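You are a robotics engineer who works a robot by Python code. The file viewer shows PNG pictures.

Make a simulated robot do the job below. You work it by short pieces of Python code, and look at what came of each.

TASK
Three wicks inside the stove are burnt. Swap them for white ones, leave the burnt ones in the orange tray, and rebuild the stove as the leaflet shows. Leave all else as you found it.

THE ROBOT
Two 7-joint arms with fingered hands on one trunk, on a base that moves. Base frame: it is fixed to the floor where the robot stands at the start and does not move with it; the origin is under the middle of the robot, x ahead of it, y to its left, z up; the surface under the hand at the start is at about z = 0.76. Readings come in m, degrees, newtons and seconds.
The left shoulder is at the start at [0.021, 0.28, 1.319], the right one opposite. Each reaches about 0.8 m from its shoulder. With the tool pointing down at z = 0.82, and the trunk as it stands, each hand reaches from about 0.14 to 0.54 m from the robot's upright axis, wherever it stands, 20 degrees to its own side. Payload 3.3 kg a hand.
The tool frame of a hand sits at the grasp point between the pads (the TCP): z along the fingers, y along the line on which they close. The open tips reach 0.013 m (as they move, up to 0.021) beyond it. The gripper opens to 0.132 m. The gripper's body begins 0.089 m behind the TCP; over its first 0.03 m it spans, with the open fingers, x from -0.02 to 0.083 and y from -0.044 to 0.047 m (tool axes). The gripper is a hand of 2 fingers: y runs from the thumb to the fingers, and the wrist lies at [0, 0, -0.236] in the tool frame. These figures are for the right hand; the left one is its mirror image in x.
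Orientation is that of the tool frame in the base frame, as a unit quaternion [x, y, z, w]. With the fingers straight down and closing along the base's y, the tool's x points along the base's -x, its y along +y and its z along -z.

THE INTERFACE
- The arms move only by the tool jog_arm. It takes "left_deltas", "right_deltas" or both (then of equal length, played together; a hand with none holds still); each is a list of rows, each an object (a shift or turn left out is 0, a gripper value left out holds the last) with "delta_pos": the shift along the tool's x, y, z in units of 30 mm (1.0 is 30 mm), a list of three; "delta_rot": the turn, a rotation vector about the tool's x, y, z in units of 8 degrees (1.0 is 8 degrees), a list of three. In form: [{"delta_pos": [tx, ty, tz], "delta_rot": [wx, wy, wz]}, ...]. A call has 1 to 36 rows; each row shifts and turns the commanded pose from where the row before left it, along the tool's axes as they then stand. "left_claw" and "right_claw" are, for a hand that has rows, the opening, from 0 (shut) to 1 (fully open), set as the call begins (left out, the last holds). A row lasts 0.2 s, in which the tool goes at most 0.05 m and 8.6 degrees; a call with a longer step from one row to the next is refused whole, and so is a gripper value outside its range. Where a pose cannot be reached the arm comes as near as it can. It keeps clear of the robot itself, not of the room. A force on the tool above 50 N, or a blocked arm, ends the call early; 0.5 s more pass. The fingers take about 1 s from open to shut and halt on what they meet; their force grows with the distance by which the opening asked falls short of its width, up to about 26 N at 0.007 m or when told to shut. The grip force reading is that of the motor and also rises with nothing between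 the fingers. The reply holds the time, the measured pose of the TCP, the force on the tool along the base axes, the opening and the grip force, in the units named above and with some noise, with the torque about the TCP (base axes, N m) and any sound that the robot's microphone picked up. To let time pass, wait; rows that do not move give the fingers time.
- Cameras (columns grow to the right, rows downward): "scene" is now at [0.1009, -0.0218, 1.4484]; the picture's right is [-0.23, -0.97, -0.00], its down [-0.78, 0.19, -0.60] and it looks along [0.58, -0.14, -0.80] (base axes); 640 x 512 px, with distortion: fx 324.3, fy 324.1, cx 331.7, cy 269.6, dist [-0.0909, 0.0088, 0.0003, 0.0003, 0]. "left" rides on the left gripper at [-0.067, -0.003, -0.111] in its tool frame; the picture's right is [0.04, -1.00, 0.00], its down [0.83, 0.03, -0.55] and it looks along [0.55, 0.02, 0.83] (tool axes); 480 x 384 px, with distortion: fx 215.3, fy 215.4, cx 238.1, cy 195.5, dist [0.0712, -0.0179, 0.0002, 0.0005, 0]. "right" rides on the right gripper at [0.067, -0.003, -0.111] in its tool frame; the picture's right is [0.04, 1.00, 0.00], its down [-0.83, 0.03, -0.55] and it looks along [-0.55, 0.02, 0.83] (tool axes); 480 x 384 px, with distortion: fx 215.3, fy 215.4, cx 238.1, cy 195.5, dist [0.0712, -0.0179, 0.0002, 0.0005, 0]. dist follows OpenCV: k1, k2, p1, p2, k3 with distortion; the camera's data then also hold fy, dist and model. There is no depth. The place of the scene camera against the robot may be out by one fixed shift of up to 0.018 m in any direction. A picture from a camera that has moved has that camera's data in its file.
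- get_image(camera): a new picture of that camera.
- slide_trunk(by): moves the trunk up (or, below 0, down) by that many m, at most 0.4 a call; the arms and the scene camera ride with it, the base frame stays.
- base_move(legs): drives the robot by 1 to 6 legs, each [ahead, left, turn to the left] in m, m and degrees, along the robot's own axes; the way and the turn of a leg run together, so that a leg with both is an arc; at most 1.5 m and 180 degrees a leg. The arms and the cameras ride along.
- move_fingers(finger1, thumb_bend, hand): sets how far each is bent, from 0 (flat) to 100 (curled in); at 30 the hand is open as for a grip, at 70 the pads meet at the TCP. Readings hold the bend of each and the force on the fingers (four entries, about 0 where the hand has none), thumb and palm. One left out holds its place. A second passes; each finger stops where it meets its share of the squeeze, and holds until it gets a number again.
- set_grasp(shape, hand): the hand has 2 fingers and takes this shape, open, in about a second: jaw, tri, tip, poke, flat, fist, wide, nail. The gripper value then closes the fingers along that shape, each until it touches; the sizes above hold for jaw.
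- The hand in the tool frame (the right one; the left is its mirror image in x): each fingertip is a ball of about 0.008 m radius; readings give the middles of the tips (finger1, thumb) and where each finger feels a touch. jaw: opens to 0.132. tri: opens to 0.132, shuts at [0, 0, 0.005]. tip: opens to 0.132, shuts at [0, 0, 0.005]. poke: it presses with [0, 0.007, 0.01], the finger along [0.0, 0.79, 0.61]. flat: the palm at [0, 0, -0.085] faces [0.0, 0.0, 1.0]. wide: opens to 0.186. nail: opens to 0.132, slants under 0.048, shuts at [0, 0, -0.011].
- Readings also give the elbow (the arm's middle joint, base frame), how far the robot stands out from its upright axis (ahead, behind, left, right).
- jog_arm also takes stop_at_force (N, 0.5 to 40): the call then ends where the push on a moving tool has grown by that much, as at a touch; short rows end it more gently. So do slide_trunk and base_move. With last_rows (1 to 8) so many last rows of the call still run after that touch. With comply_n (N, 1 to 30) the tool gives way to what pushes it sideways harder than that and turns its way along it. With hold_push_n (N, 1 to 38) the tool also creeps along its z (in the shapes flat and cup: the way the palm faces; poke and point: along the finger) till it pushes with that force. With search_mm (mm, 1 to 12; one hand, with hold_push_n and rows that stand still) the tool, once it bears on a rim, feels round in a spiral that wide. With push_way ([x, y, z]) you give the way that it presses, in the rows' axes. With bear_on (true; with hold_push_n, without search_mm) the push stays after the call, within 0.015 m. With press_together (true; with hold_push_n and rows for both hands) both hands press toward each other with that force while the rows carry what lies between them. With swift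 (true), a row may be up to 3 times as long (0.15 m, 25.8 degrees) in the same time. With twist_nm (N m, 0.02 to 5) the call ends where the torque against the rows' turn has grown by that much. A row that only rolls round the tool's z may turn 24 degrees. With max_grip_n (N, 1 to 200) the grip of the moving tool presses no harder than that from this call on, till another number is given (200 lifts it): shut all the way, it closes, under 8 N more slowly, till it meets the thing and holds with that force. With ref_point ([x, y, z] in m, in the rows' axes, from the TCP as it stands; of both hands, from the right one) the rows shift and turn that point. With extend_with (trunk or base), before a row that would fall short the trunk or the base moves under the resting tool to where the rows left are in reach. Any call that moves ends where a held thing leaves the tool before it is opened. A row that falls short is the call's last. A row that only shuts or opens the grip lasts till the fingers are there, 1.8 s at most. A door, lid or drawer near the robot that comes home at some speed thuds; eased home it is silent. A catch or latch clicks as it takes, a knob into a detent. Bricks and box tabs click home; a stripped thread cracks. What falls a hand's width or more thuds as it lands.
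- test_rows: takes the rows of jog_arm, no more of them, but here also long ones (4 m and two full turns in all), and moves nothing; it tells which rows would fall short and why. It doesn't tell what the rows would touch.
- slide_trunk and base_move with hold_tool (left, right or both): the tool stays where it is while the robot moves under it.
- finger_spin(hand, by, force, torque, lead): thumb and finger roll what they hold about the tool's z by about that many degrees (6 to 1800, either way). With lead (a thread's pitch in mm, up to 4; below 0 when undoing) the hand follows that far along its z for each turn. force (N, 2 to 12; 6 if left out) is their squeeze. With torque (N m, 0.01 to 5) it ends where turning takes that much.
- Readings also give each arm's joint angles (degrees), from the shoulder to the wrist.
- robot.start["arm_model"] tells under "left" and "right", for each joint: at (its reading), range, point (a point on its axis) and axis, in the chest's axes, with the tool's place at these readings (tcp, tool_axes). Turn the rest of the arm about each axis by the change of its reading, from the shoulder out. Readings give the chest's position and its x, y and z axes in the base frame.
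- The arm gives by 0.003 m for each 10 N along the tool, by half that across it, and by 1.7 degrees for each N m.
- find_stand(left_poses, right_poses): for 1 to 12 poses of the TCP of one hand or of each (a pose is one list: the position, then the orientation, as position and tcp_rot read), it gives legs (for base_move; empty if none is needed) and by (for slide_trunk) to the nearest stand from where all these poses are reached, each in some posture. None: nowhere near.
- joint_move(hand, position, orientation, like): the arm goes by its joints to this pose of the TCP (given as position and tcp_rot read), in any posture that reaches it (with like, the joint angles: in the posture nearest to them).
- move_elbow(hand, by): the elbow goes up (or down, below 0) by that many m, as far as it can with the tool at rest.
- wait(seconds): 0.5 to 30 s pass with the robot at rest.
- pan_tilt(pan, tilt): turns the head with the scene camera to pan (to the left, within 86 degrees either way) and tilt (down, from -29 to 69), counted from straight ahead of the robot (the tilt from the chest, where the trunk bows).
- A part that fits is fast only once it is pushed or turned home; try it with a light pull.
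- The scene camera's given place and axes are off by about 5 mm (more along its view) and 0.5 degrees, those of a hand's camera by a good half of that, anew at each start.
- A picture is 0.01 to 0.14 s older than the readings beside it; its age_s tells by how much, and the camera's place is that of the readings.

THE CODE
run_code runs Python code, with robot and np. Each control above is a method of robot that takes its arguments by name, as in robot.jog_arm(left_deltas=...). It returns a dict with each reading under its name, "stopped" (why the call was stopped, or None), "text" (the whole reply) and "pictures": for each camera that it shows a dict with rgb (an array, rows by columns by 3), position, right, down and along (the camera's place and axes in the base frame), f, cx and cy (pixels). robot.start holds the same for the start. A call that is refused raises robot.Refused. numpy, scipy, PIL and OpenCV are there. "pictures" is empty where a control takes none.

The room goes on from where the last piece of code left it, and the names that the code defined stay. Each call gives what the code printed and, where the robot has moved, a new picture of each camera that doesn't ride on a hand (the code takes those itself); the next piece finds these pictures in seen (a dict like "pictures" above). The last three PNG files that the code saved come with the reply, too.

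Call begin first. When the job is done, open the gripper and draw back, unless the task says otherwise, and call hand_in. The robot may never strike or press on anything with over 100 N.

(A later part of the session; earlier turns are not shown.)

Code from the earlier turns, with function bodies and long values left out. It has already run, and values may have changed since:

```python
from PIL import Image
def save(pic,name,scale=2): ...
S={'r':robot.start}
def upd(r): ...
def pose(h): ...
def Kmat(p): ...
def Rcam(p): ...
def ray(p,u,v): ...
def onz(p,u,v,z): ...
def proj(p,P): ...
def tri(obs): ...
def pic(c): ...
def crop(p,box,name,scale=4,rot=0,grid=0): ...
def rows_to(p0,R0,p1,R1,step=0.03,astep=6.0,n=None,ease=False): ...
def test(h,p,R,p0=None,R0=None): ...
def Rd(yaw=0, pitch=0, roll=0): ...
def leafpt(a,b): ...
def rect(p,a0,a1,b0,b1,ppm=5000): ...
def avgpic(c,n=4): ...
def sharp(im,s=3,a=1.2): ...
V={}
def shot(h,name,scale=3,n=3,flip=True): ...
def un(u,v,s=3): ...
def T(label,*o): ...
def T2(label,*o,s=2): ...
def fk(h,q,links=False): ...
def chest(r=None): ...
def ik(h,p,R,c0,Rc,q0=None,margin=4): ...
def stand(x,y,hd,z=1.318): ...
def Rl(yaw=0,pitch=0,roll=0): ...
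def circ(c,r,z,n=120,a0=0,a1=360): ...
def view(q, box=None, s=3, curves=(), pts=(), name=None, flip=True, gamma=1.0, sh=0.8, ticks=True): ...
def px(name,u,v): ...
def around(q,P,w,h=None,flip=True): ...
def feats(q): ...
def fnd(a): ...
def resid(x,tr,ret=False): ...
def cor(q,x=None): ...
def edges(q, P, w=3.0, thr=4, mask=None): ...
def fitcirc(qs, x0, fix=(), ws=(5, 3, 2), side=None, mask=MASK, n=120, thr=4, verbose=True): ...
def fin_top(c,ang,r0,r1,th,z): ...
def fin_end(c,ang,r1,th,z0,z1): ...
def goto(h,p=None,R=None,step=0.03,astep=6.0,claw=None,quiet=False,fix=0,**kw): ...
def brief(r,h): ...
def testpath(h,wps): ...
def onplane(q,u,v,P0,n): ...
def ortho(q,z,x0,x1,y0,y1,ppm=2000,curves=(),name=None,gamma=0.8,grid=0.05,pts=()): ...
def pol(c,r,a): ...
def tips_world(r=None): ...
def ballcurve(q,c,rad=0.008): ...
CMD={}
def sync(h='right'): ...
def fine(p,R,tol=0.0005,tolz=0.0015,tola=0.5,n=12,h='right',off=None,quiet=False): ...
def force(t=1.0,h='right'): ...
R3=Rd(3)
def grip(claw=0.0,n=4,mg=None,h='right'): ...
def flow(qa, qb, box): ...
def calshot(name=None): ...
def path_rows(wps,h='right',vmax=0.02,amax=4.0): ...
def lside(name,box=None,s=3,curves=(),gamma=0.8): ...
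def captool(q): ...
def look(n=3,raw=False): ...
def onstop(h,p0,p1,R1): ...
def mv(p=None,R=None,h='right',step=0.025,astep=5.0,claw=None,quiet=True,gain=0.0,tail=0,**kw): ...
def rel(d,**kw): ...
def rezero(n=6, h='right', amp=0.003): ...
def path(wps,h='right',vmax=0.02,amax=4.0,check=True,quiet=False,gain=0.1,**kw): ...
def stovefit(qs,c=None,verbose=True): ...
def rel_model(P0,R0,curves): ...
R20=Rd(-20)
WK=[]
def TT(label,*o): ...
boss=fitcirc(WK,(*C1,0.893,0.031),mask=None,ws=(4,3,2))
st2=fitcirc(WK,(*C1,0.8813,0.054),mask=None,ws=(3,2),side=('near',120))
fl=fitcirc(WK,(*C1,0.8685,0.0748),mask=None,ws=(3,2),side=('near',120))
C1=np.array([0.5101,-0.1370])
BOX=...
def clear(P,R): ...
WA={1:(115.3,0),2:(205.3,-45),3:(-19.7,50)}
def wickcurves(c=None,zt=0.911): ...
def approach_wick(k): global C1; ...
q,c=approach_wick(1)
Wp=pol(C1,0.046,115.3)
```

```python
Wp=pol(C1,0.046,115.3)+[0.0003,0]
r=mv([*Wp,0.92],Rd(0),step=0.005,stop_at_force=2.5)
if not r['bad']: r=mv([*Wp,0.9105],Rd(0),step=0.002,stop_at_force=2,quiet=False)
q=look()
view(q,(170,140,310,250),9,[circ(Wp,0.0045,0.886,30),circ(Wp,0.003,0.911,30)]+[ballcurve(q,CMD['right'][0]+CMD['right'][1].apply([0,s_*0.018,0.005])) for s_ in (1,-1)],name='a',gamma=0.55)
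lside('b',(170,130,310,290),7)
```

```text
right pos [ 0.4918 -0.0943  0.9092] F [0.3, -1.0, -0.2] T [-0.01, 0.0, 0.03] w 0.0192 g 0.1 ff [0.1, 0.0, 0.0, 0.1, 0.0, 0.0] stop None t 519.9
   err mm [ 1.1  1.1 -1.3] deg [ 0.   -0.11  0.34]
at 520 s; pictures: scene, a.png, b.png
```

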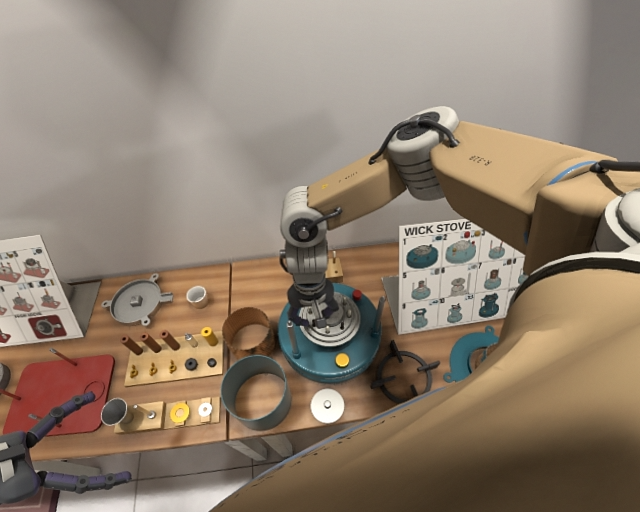

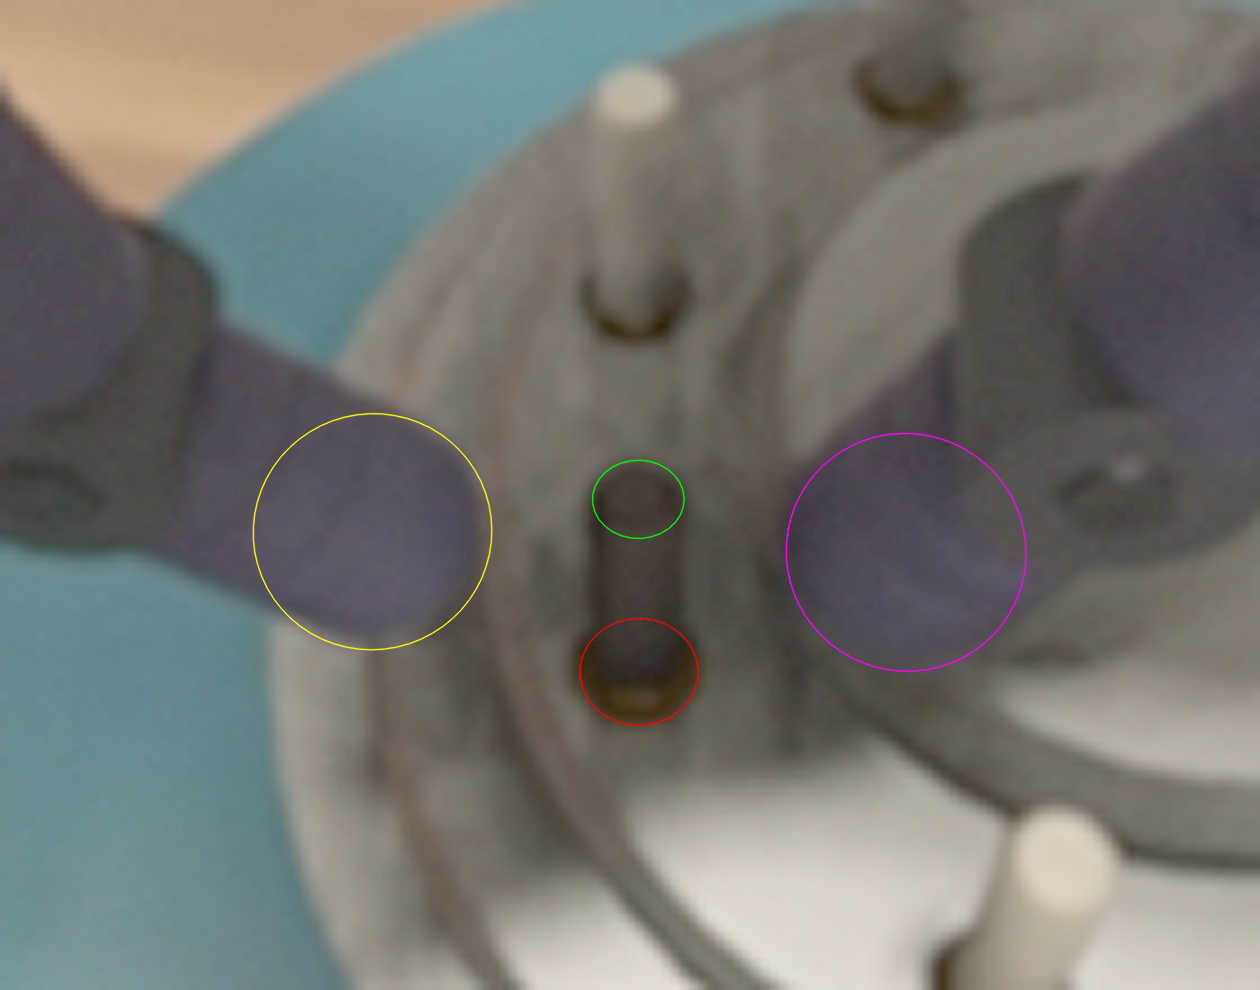

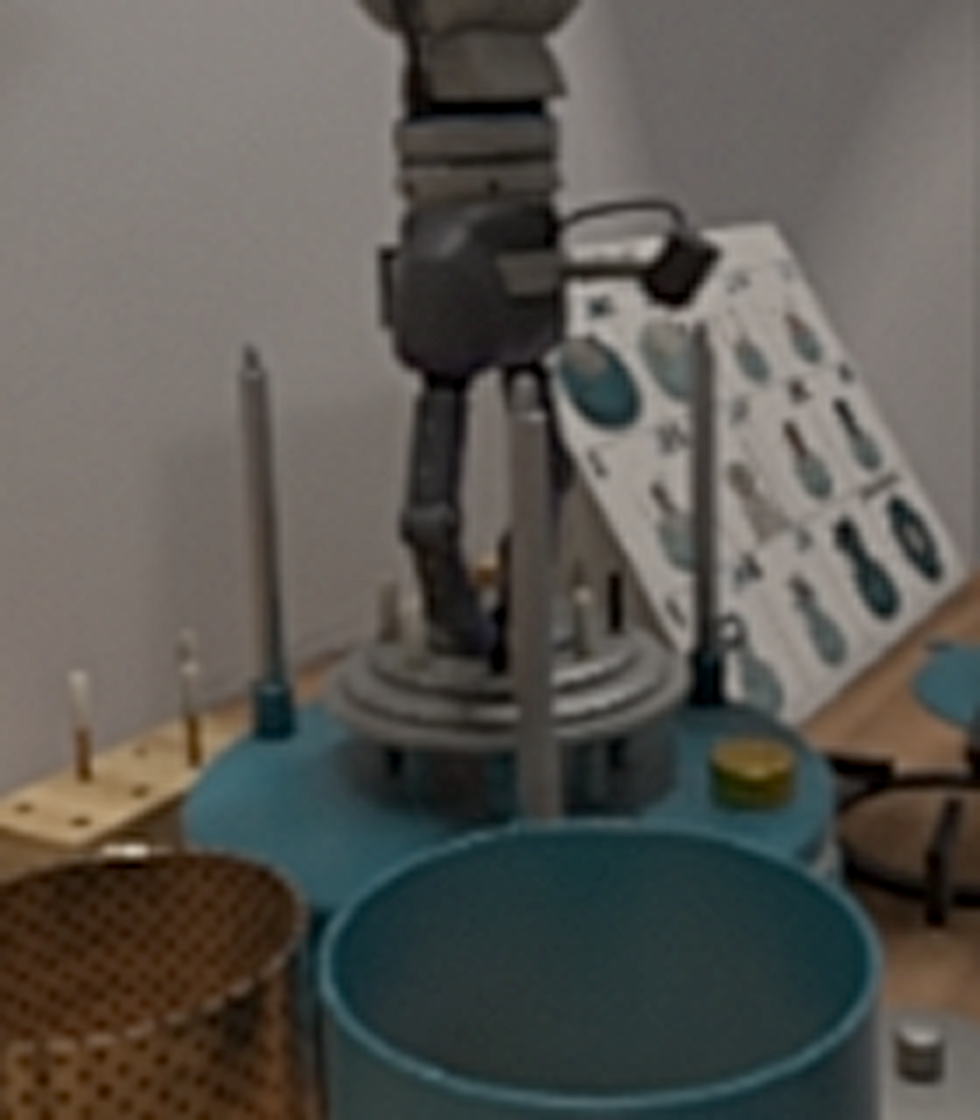

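```python
r=grip(0.0,5,mg=7)
q=look(); ims=[view(q,(205,160,275,270),6,gamma=0.55)]
print(force())
for dz in (0.008,0.022,0.045):
    r=rel([0,0,dz],step=0.002 if dz<0.01 else 0.004,stop_at_force=6,quiet=False)
    q=look(); ims.append(view(q,(205,160,275,270),6,gamma=0.55))
    if r['bad']: break
Image.fromarray(np.hstack(ims)).save('a.png')
lside('b',(170,110,310,270),7)
```

```text
right pos [ 0.4916 -0.0941  0.9091] F [-0.2, -1.4, -0.6] T [0.03, 0.04, -0.03] w 0.0035 g 6.8 ff [6.6, 0.0, 0.0, 0.1, 6.7, 0.0] stop None t 522.4
   tips [[-0.0004, 0.0108, 0.0055], [0.0001, -0.01, 0.0049]]
(array([ 0.8, -0.1, -0.1]), array([ 0.02, -0.03, -0.03]))
right pos [ 0.4905 -0.0955  0.9173] F [-1.1, -0.8, 0.4] T [-0.01, -0.01, -0.01] w 0.0035 g 7.4 ff [6.5, 0.0, 0.1, 0.1, 6.7, 0.0] stop None t 525.2
   err mm [-0.2 -0.1 -1.2] deg [ 0.   -0.11  0.23]
right pos [ 0.4909 -0.0952  0.9409] F [0.3, 0.6, -0.5] T [0.03, 0.03, 0.0] w 0.0034 g 6.9 ff [6.6, 0.0, 0.0, 0.0, 6.7, 0.1] stop None t 527.4
   err mm [0.2 0.2 0.4] deg [ 0.   -0.11  0.34]
right pos [ 0.4902 -0.0962  0.9847] F [-0.4, 0.8, -0.5] T [0.02, 0.01, -0.02] w 0.0036 g 7.0 ff [6.7, 0.1, 0.0, 0.0, 6.9, 0.1] stop None t 530.8
   err mm [-0.5 -0.8 -0.8] deg [ 0.   -0.11  0.34]
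at 531 s; pictures: scene, a.png, b.png
```

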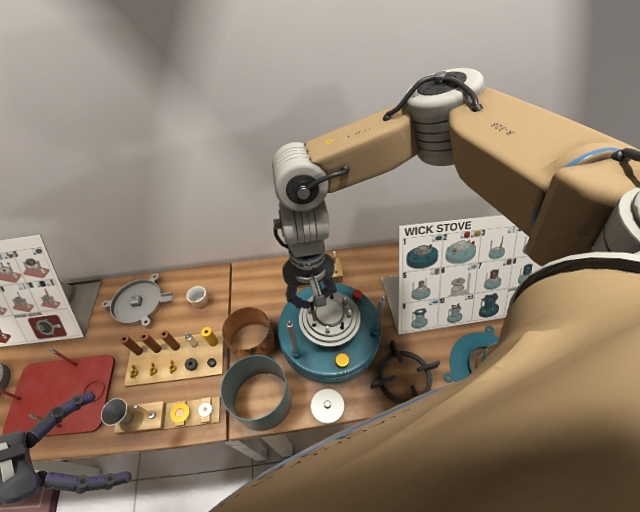

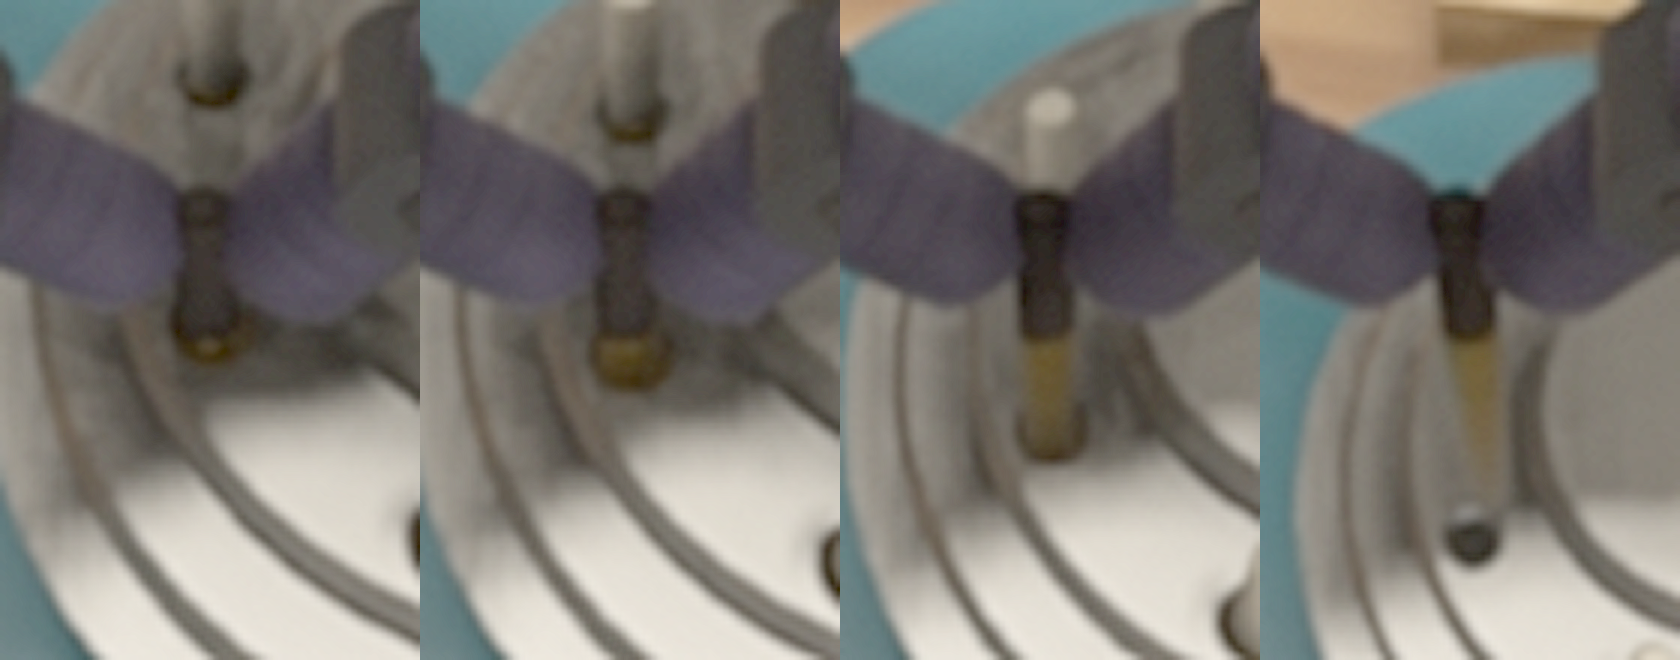

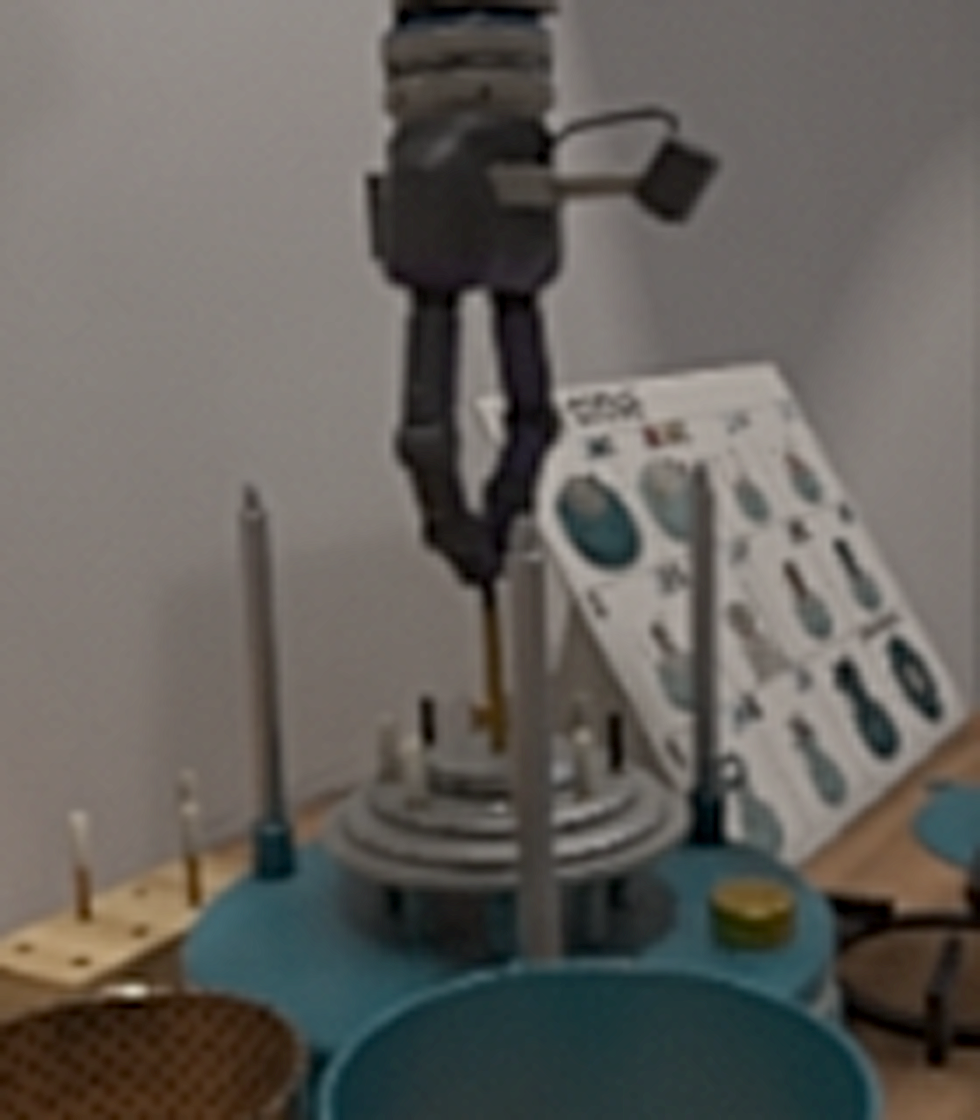

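```python
def to_tray():
    P,R=CMD['right']
    r=path([([P[0],P[1],1.05],R),([*C1,1.10],Rd(0)),([0.47,-0.33,1.10],Rd(0)),([0.42,-0.40,1.02],Rd(0)),([0.37,-0.50,0.98],Rd(-4)),([0.33,-0.69,0.98],Rd(-4))],vmax=0.03)
    return r
r=to_tray()
if not r['bad']:
    r=upd(robot.slide_trunk(by=-0.13,hold_tool='both')); print(r['chest position'],r['right_position'],r['stopped']); sync(); sync('left')
    for pit in (30,45,60): testpath('right',[([0.31,-0.69,0.88],Rd(-4,pit)),([0.31,-0.69,0.785],Rd(-4,pit))])
    q=look(); view(q,(120,100,360,340),4,name='a',gamma=0.7)
```

```text
right pos [ 0.332  -0.6896  0.9797] F [0.4, -0.6, 0.1] T [-0.01, 0.05, 0.01] w 0.0037 g 6.6 ff [6.4, 0.0, 0.0, 0.0, 6.5, 0.1] stop None t 538.1
   err mm [ 2.   0.4 -0.3] deg [-0.23 -0.11  0.1 ]
[0.0586, -0.0275, 1.2901] [0.3328, -0.689, 0.9804] None
every row is in reach
right fingertips at the last pose, as now bent (base frame): [[0.312, -0.681, 0.781], [0.31, -0.7, 0.782]]
right hand would fall short: row 6 (row 6: joint 2, 3 at its end (1 is at the shoulder); short by 0.033 m and 0.0 degrees; another posture of the arm reaches the last pose; with extend_with the robot looks for a place from which the rows are in reach)
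right fingertips at the last pose, as now bent (base frame): [[0.313, -0.681, 0.782], [0.311, -0.7, 0.782]]
right hand would fall short: row 3, 4, 5, 6 (row 3: joint 2, 3 at its end (1 is at the shoulder); short by 0.019 m and 11.0 degrees; another posture of the arm reaches the last pose; with extend_with the robot looks for a place from which the rows are in reach)
right fingertips at the last pose, as now bent (base frame): [[0.314, -0.681, 0.783], [0.311, -0.7, 0.783]]
at 541 s; pictures: scene, a.png
```

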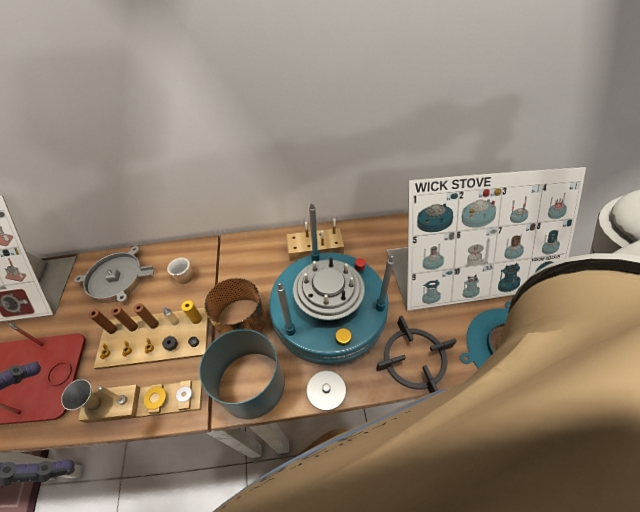

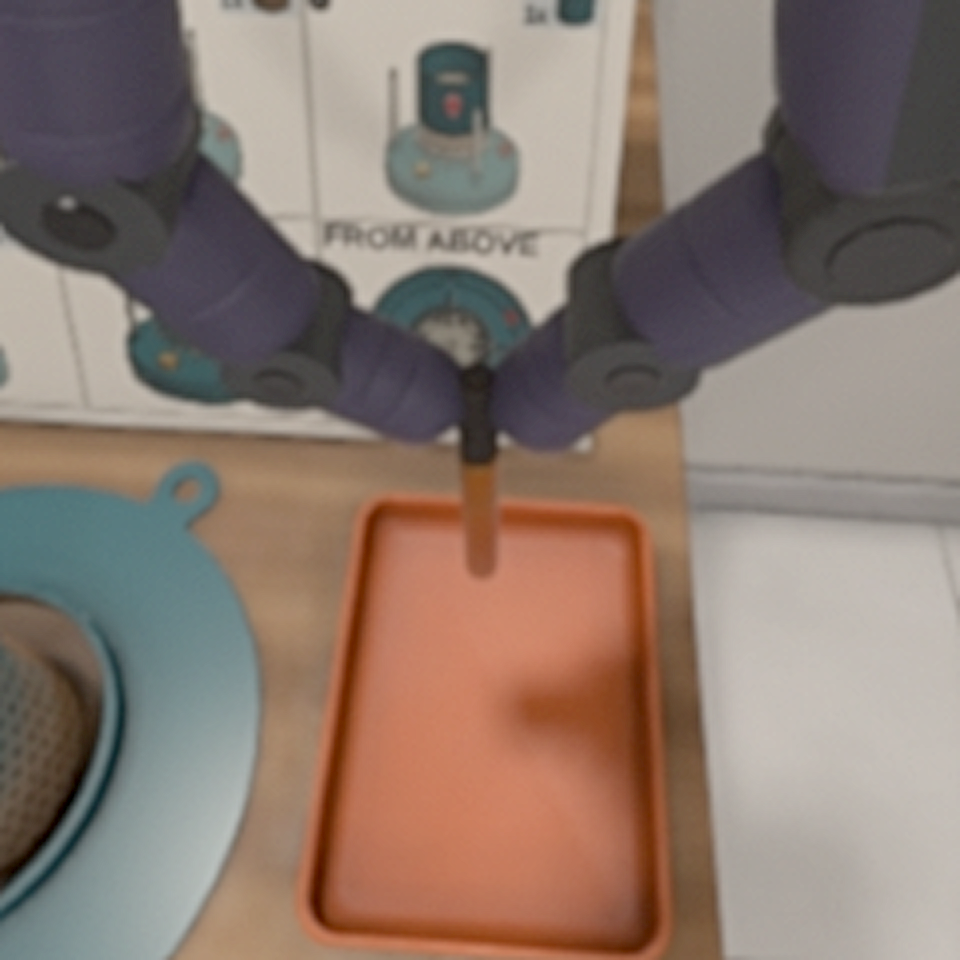

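```python
def lay(y):
    R=Rd(-4,30); tip=np.array([0.379,y-0.003,0.7665]); e=np.array([np.cos(np.radians(-4)),np.sin(np.radians(-4)),0]); zt=R.apply([0,0,1])
    def tcp(a): return tip-0.074*(e*np.sin(np.radians(a))+np.array([0,0,-np.cos(np.radians(a))]))-0.005*zt
    r=path([(tcp(30)+[0,0,0.06],R),(tcp(30)+[0,0,0.012],R)],vmax=0.02)
    if r['bad']: return r
    ims=[view(look(),(120,100,360,340),2)]
    r=path([(tcp(30),R)]+[(tcp(a)+[0,0,-0.001],R) for a in (40,50,60,68,76)],vmax=0.004,stop_at_force=4)
    ims.append(view(look(),(120,100,360,340),2))
    Image.fromarray(np.hstack(ims)).save('a.png')
    return r
r=lay(-0.71)
```

```text
right pos [ 0.3379 -0.7108  0.8475] F [0.8, -0.3, 0.2] T [0.0, -0.04, 0.02] w 0.0025 g 7.6 ff [5.9, 0.0, 0.0, 0.0, 5.9, 0.0] stop None t 544.3
   err mm [-1.7 -0.6  0.6] deg [-0.01  0.2   0.08]
right pos [ 0.3023 -0.7082  0.7871] F [0.8, 0.5, 1.0] T [0.0, 0.0, 0.02] w 0.0034 g 6.9 ff [7.1, 0.0, 0.1, 0.0, 7.0, 0.1] stop None t 549.6
   err mm [-2.6 -0.4 -0.6] deg [-0.01  0.2   0.08]
at 550 s; pictures: scene, a.png
```

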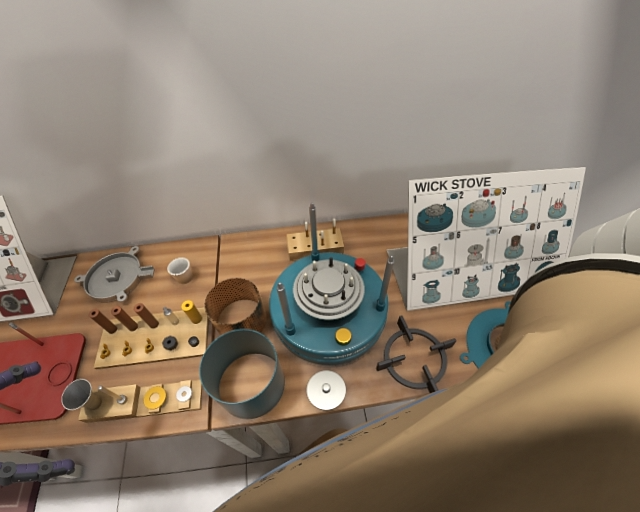

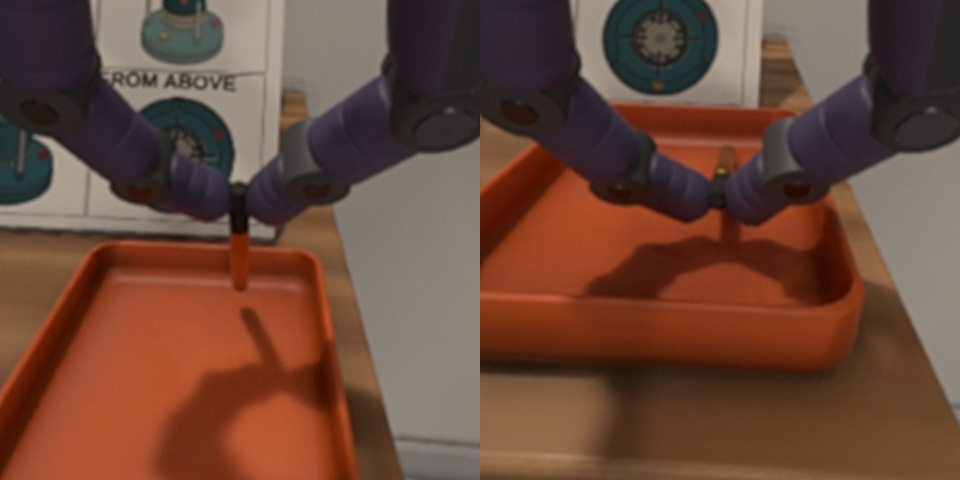

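```python
def release_tray():
    r=rel([0,0,-0.004],step=0.002,stop_at_force=2)
    r=grip(0.15,4)
    r=rel([0,0,0.03],step=0.008)
    r=path([([0.33,-0.69,0.87],Rd(-4))],vmax=0.02,quiet=True)
    q=look(); ortho(q,0.767,0.24,0.44,-0.78,-0.60,3500,name='a',grid=0.02)
release_tray()
```

```text
right pos [ 0.3023 -0.7084  0.7834] F [-1.0, -1.3, 0.2] T [0.0, 0.04, -0.03] w 0.0189 g 0.1 ff [0.0, 0.0, 0.0, 0.1, 0.0, 0.0] stop None t 552.6
   tips [[-0.0003, 0.0185, 0.0068], [-0.0003, -0.0187, 0.0045]]
at 558 s; pictures: scene, a.png
```

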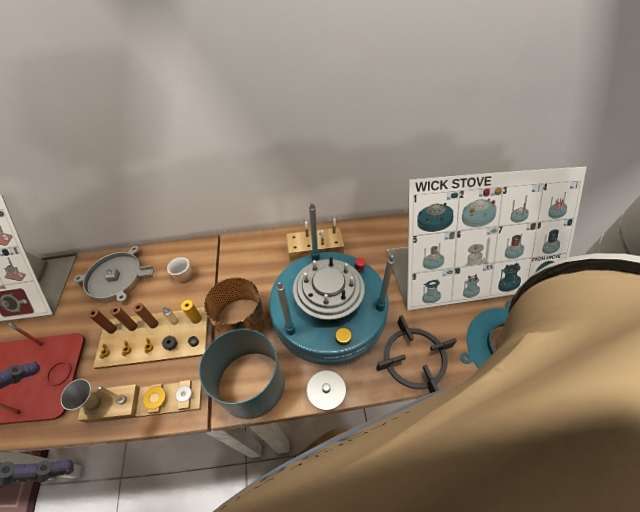

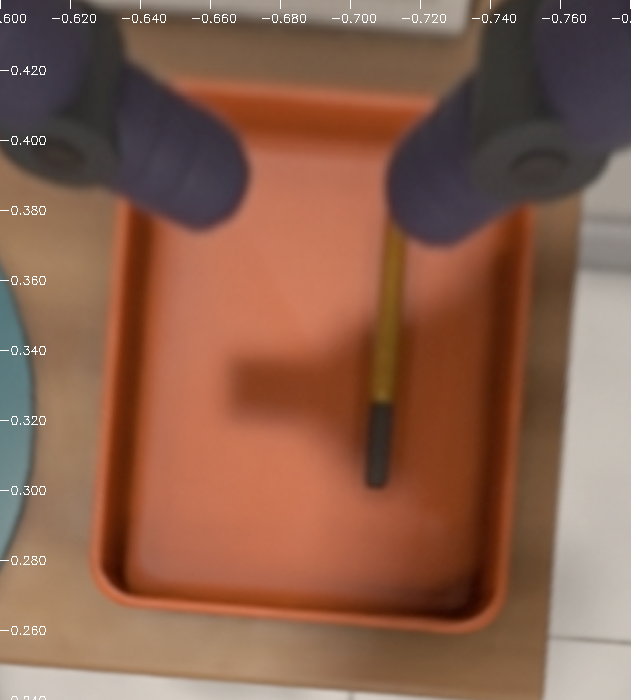

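```python
def from_tray():
    r=path([([0.33,-0.69,0.98],Rd(-4))],vmax=0.03,quiet=True)
    if r['bad']: return r
    r=upd(robot.slide_trunk(by=0.13,hold_tool='both')); print(r['chest position'],r['stopped']); sync(); sync('left')
    r=path([([0.37,-0.50,0.98],Rd(-4)),([0.42,-0.40,1.02],Rd(0)),([0.47,-0.30,1.06],Rd(0)),([*C1,1.06],Rd(0))],vmax=0.035,quiet=True)
    if r['bad']: return r
    r=mv([*C1,0.98],Rd(0),step=0.02); rezero(6); return r
def stovefit(qs,c=None,verbose=True):
    c=C1 if c is None else c
    a=fitcirc(qs,(*c,0.8706,0.0741),fix=(2,3),side=('near',120),mask=None,ws=(4,2.5,1.5),verbose=verbose,thr=8)
    return a[:2]
def down_to_wick(k):
    global C1
    q,c=approach_wick(k); C1=c; a,yaw=WA[k]; R=Rd(yaw); Wp=pol(C1,0.046,a)
    ims=[view(q,np.round(around(q,[*Wp,0.90],90,110)),7,wickcurves()+[circ(Wp,0.003,0.911,30)],gamma=0.6)]
    r=mv([*Wp,0.92],R,step=0.005,stop_at_force=2.5)
    if not r['bad']: r=mv([*Wp,0.9105],R,step=0.002,stop_at_force=2,quiet=False)
    q=look()
    ims.append(view(q,(190,140,290,250),7,[circ(Wp,0.0045,0.886,30),circ(Wp,0.003,0.911,30)],gamma=0.55))
    Image.fromarray(np.hstack(ims)).save('a.png')
r=from_tray()
if not r['bad']: down_to_wick(2)
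```

```text
[0.0577, -0.0277, 1.4167] None
rezero [-2.2   0.52 -2.52] [ 0.23  0.11 -0.23]
circle [ 0.511  -0.1375  0.8706  0.0741] n 108 med 0.14
right pos [ 0.4691 -0.1565  0.911 ] F [0.4, 0.4, 0.2] T [0.0, 0.01, -0.01] w 0.019 g 0.1 ff [0.1, 0.0, 0.1, 0.0, 0.0, 0.1] stop None t 579.9
   err mm [-0.3  0.6  0.5] deg [0.3  0.12 0.18]
at 580 s; pictures: scene, a.png
```

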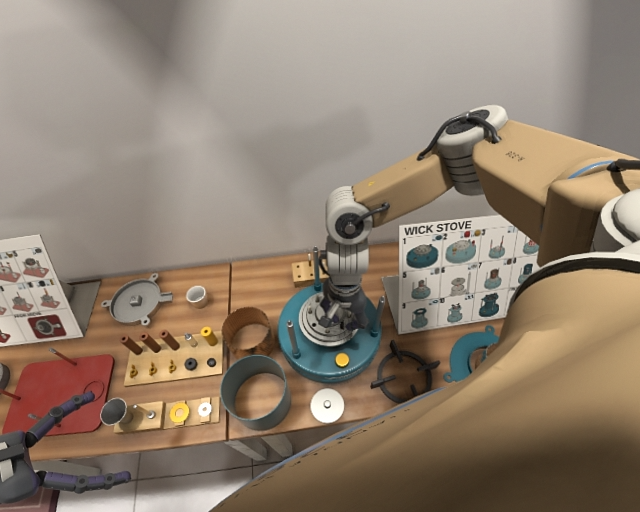

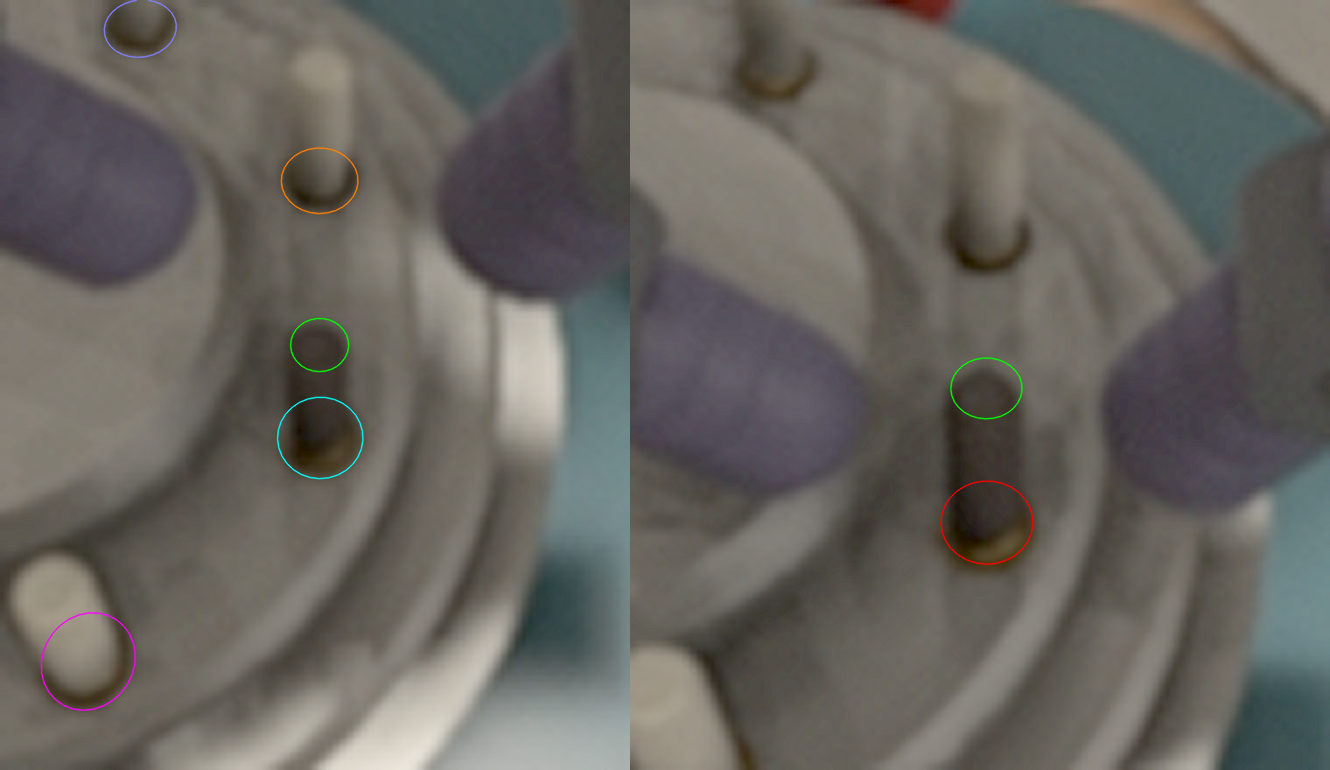

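```python
def pull():
    r=grip(0.0,5,mg=7)
    q=look(); ims=[view(q,(205,160,275,270),5,gamma=0.55)]
    for dz in (0.008,0.067):
        r=rel([0,0,dz],step=0.002 if dz<0.01 else 0.005,stop_at_force=6,quiet=False)
        q=look(); ims.append(view(q,(205,160,275,270),5,gamma=0.55))
        if r['bad']: break
    Image.fromarray(np.hstack(ims)).save('a.png'); return r
r=rel(CMD['right'][1].apply([0.0005,0,0.001]),stop_at_force=2)
r=pull()
```

```text
right pos [ 0.4688 -0.1566  0.9089] F [0.0, 0.0, -0.1] T [0.02, 0.0, 0.02] w 0.005 g 6.7 ff [5.5, 0.1, 0.1, 0.1, 5.5, 0.0] stop None t 582.8
   tips [[0.0002, 0.0089, 0.0058], [0.0001, -0.0096, 0.0034]]
right pos [ 0.4684 -0.1558  0.9175] F [-0.1, 0.4, -0.5] T [0.01, 0.0, -0.01] w 0.005 g 6.8 ff [5.6, 0.0, 0.1, 0.0, 5.6, 0.0] stop None t 584.7
   err mm [-0.7  1.   0. ] deg [0.3  0.12 0.18]
right pos [ 0.4701 -0.1569  0.9849] F [-0.4, 0.4, 0.0] T [0.02, -0.01, -0.05] w 0.005 g 7.0 ff [5.5, 0.0, 0.1, 0.0, 5.5, 0.0] stop None t 588.4
   err mm [ 1.  -0.1  0.4] deg [0.26 0.02 0.08]
at 589 s; pictures: scene, a.png
```

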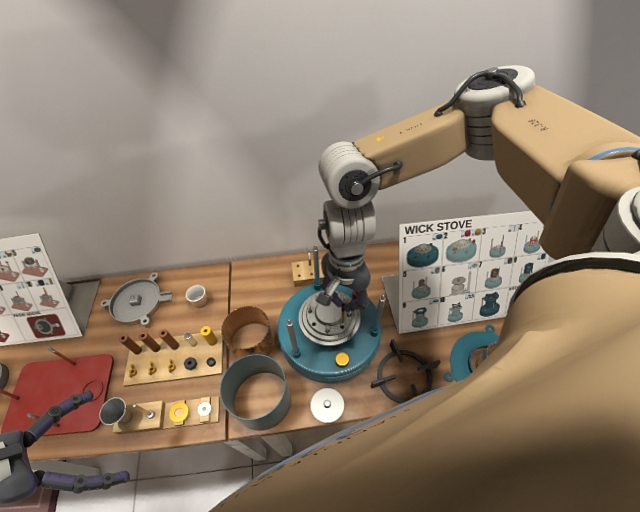

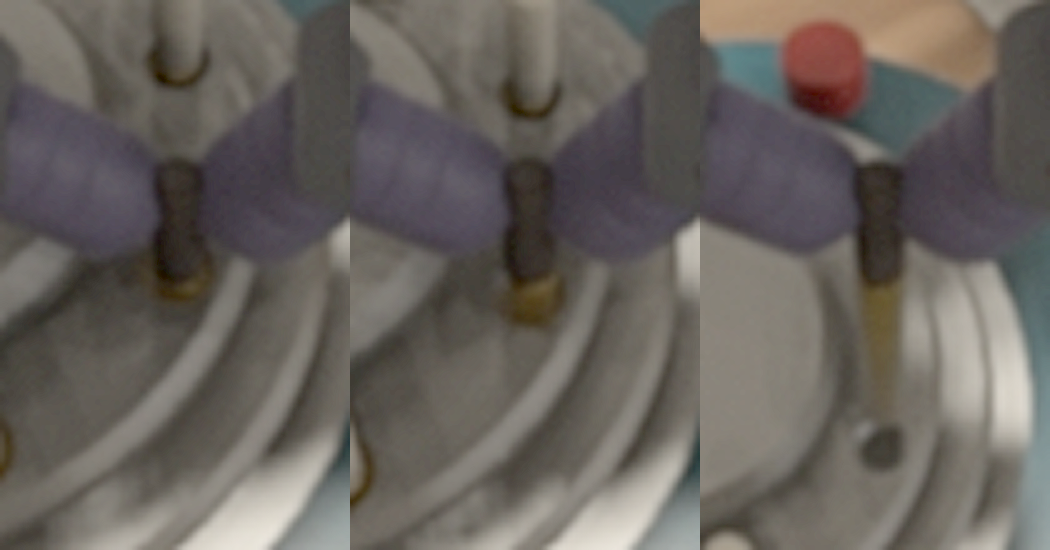

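```python
r=to_tray()
if not r['bad']:
    r=upd(robot.slide_trunk(by=-0.13,hold_tool='both')); print(r['chest position'],r['right_position'],r['stopped']); sync(); sync('left')
    if not r['stopped']:
        r=lay(-0.688); Image.open('a.png').save('b.png')
        if not r['bad']: release_tray()
```

```text
right pos [ 0.4696 -0.3304  1.099 ] F [-0.2, 0.2, 0.0] T [0.0, -0.01, 0.0] w 0.0051 g 7.4 ff [5.5, 0.2, 0.0, 0.0, 5.6, 0.1] stop None t 594.4
   err mm [-0.4 -0.4 -1. ] deg [0.   0.46 0.11]
right pos [ 0.3302 -0.6893  0.9788] F [-0.8, 0.5, -0.3] T [0.03, 0.02, -0.04] w 0.004 g 3.3 ff [2.6, 0.0, 0.1, 0.0, 2.7, 0.1] stop None t 598.5
   err mm [ 0.2  0.7 -1.2] deg [ 0.12  0.23 -0.01]
[0.0593, -0.0283, 1.2853] [0.3282, -0.6898, 0.9798] None
right pos [ 0.3422 -0.6881  0.8467] F [-1.4, -0.5, -0.5] T [0.01, -0.01, 0.02] w 0.0039 g 3.4 ff [2.5, 0.1, 0.0, 0.1, 2.6, 0.0] stop None t 603.8
   err mm [ 2.6  0.1 -0.2] deg [ 0.09 -0.05  0.11]
right pos [ 0.3114 -0.6857  0.8001] F [0.6, -0.3, -0.5] T [0.02, 0.01, 0.0] w 0.0 g 4.5 ff [0.1, 0.1, 0.0, 0.1, 0.0, 0.0] stop stopped in row 18 (right hand): the held thing left the tool; the commanded pose is now the measured one t 608.4
   >> stopped in row 18 (right hand): the held thing left the tool; the commanded pose is now the measured one
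   err mm [ 6.5  0.1 12.4] deg [ 0.03 -0.05  0.33]
at 609 s; pictures: scene, a.png, b.png
```

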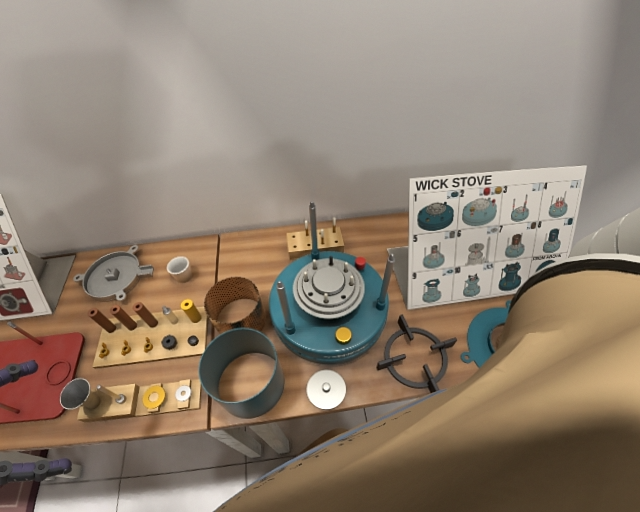

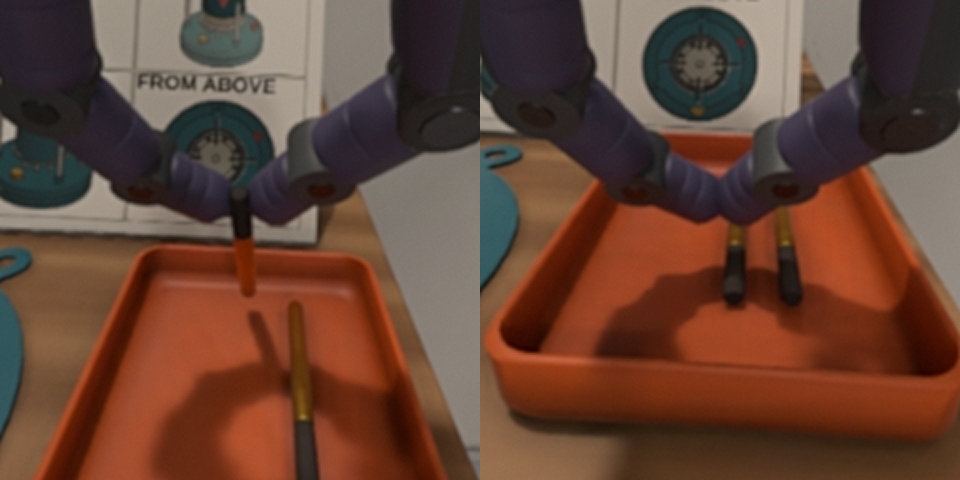

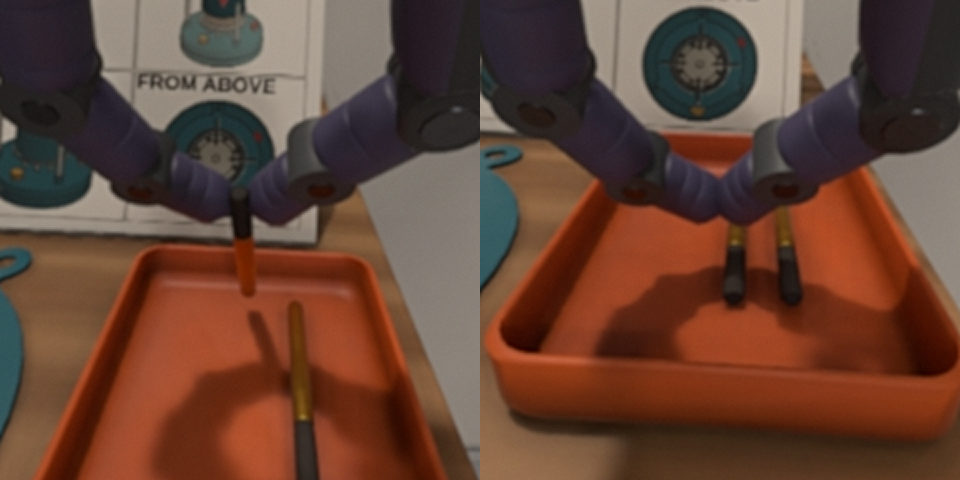

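```python
sync()
r=rel([0,0,0.03],step=0.008)
r=path([([0.33,-0.69,0.87],Rd(-4))],vmax=0.02,quiet=True)
q=look(); V['shut']=q; P,R=CMD['right']
view(q,(190,165,290,235),12,[ballcurve(q,P+R.apply([0,s_*0.0083,0.005])) for s_ in (1,-1)],name='b',gamma=0.55)
print(S['r']['right_fingertips'])
r=grip(0.3,3)
q=look(); ortho(q,0.767,0.24,0.44,-0.78,-0.60,3500,name='a',grid=0.02)
```

```text
[[-0.0001, 0.0053, 0.0046], [-0.0003, -0.0065, 0.0047]]
right pos [ 0.33   -0.6886  0.8699] F [0.1, 0.5, -0.3] T [0.01, 0.0, -0.01] w 0.0397 g 0.2 ff [0.1, 0.1, 0.0, 0.0, 0.0, 0.0] stop None t 614.6
   tips [[-0.0004, 0.027, 0.0041], [-0.0001, -0.0278, 0.0048]]
at 615 s; pictures: scene, b.png, a.png
```

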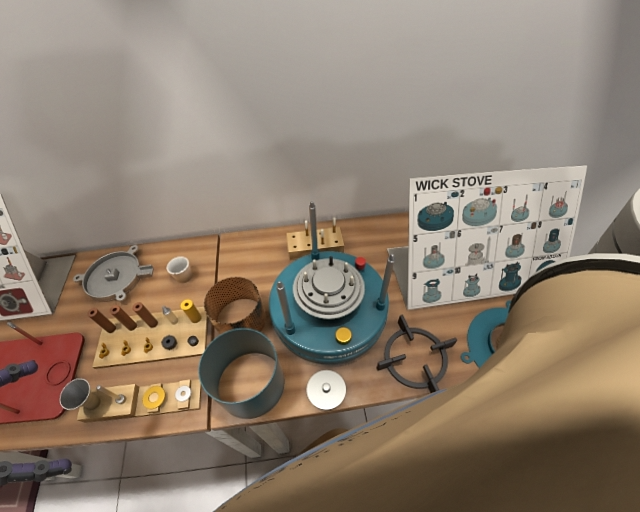

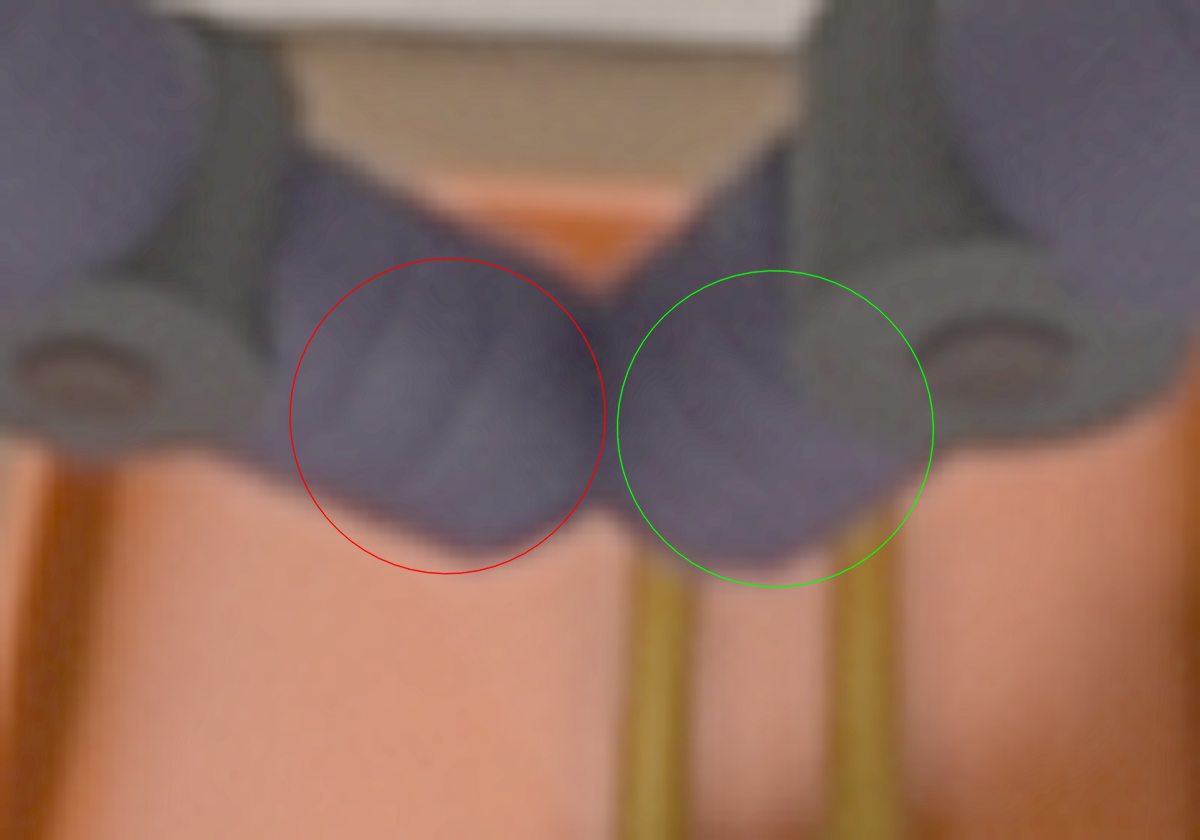

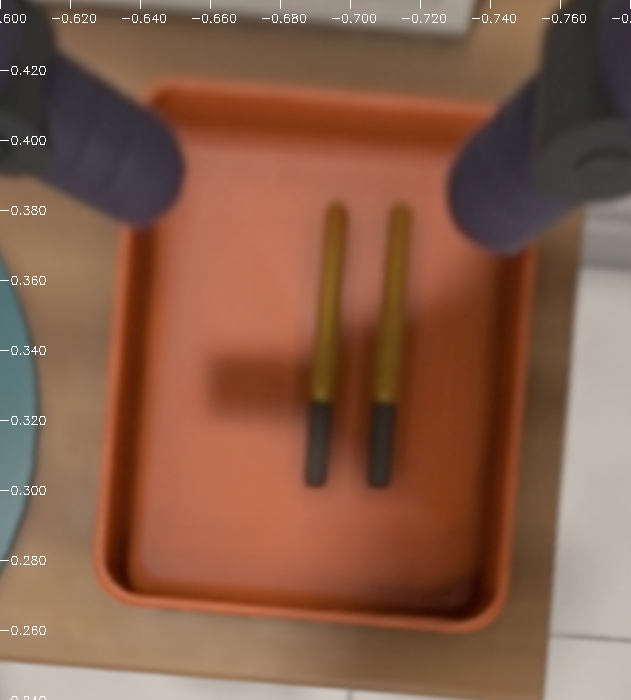

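```python
def down_to_wick(k):
    global C1
    q,c=approach_wick(k); C1=c; a,yaw=WA[k]; R=Rd(yaw); Wp=pol(C1,0.046,a); Tp=Wp+R.apply([0.0005,0,0])[:2]
    ims=[view(q,np.round(around(q,[*Wp,0.90],90,110)),7,wickcurves()+[circ(Wp,0.003,0.911,30)],gamma=0.6)]
    r=mv([*Tp,0.92],R,step=0.005,stop_at_force=2.5)
    if not r['bad']: r=mv([*Tp,0.906],R,step=0.001,stop_at_force=1.8,quiet=False)
    if r['stopped']: rel([0,0,0.001])
    print(CMD['right'][0])
    q=look(); stovefit([q])
    ims.append(view(q,(190,140,290,250),7,[circ(Wp,0.0045,0.886,30),circ(Wp,0.003,0.911,30)],gamma=0.55))
    Image.fromarray(np.hstack(ims)).save('a.png')
r=from_tray()
if not r['bad']: down_to_wick(3)
```

```text
[0.0582, -0.0284, 1.4127] None
rezero [0.67 0.01 0.68] [-0.08  0.23  0.17]
circle [ 0.507  -0.1367  0.8706  0.0741] n 108 med 0.38
right pos [ 0.5514 -0.1519  0.9087] F [0.5, -0.1, 2.2] T [0.03, 0.01, 0.03] w 0.0196 g 0.0 ff [1.9, 0.0, 0.0, 0.0, 0.1, 0.0] stop stopped in row 13 (right hand): the force on the tool changed by as much as was asked; the commanded pose now lies on the row's line, as far along as the tool got t 639.1
   >> stopped in row 13 (right hand): the force on the tool changed by as much as was asked; the commanded pose now lies on the row's line, as far along as the tool got
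   err mm [1.5 0.7 2.7] deg [ 0.09 -0.46 -0.35]
[ 0.5499 -0.1526  0.9097]
circle [ 0.5081 -0.1364  0.8706  0.0741] n 91 med 0.19
at 640 s; pictures: scene, a.png
```

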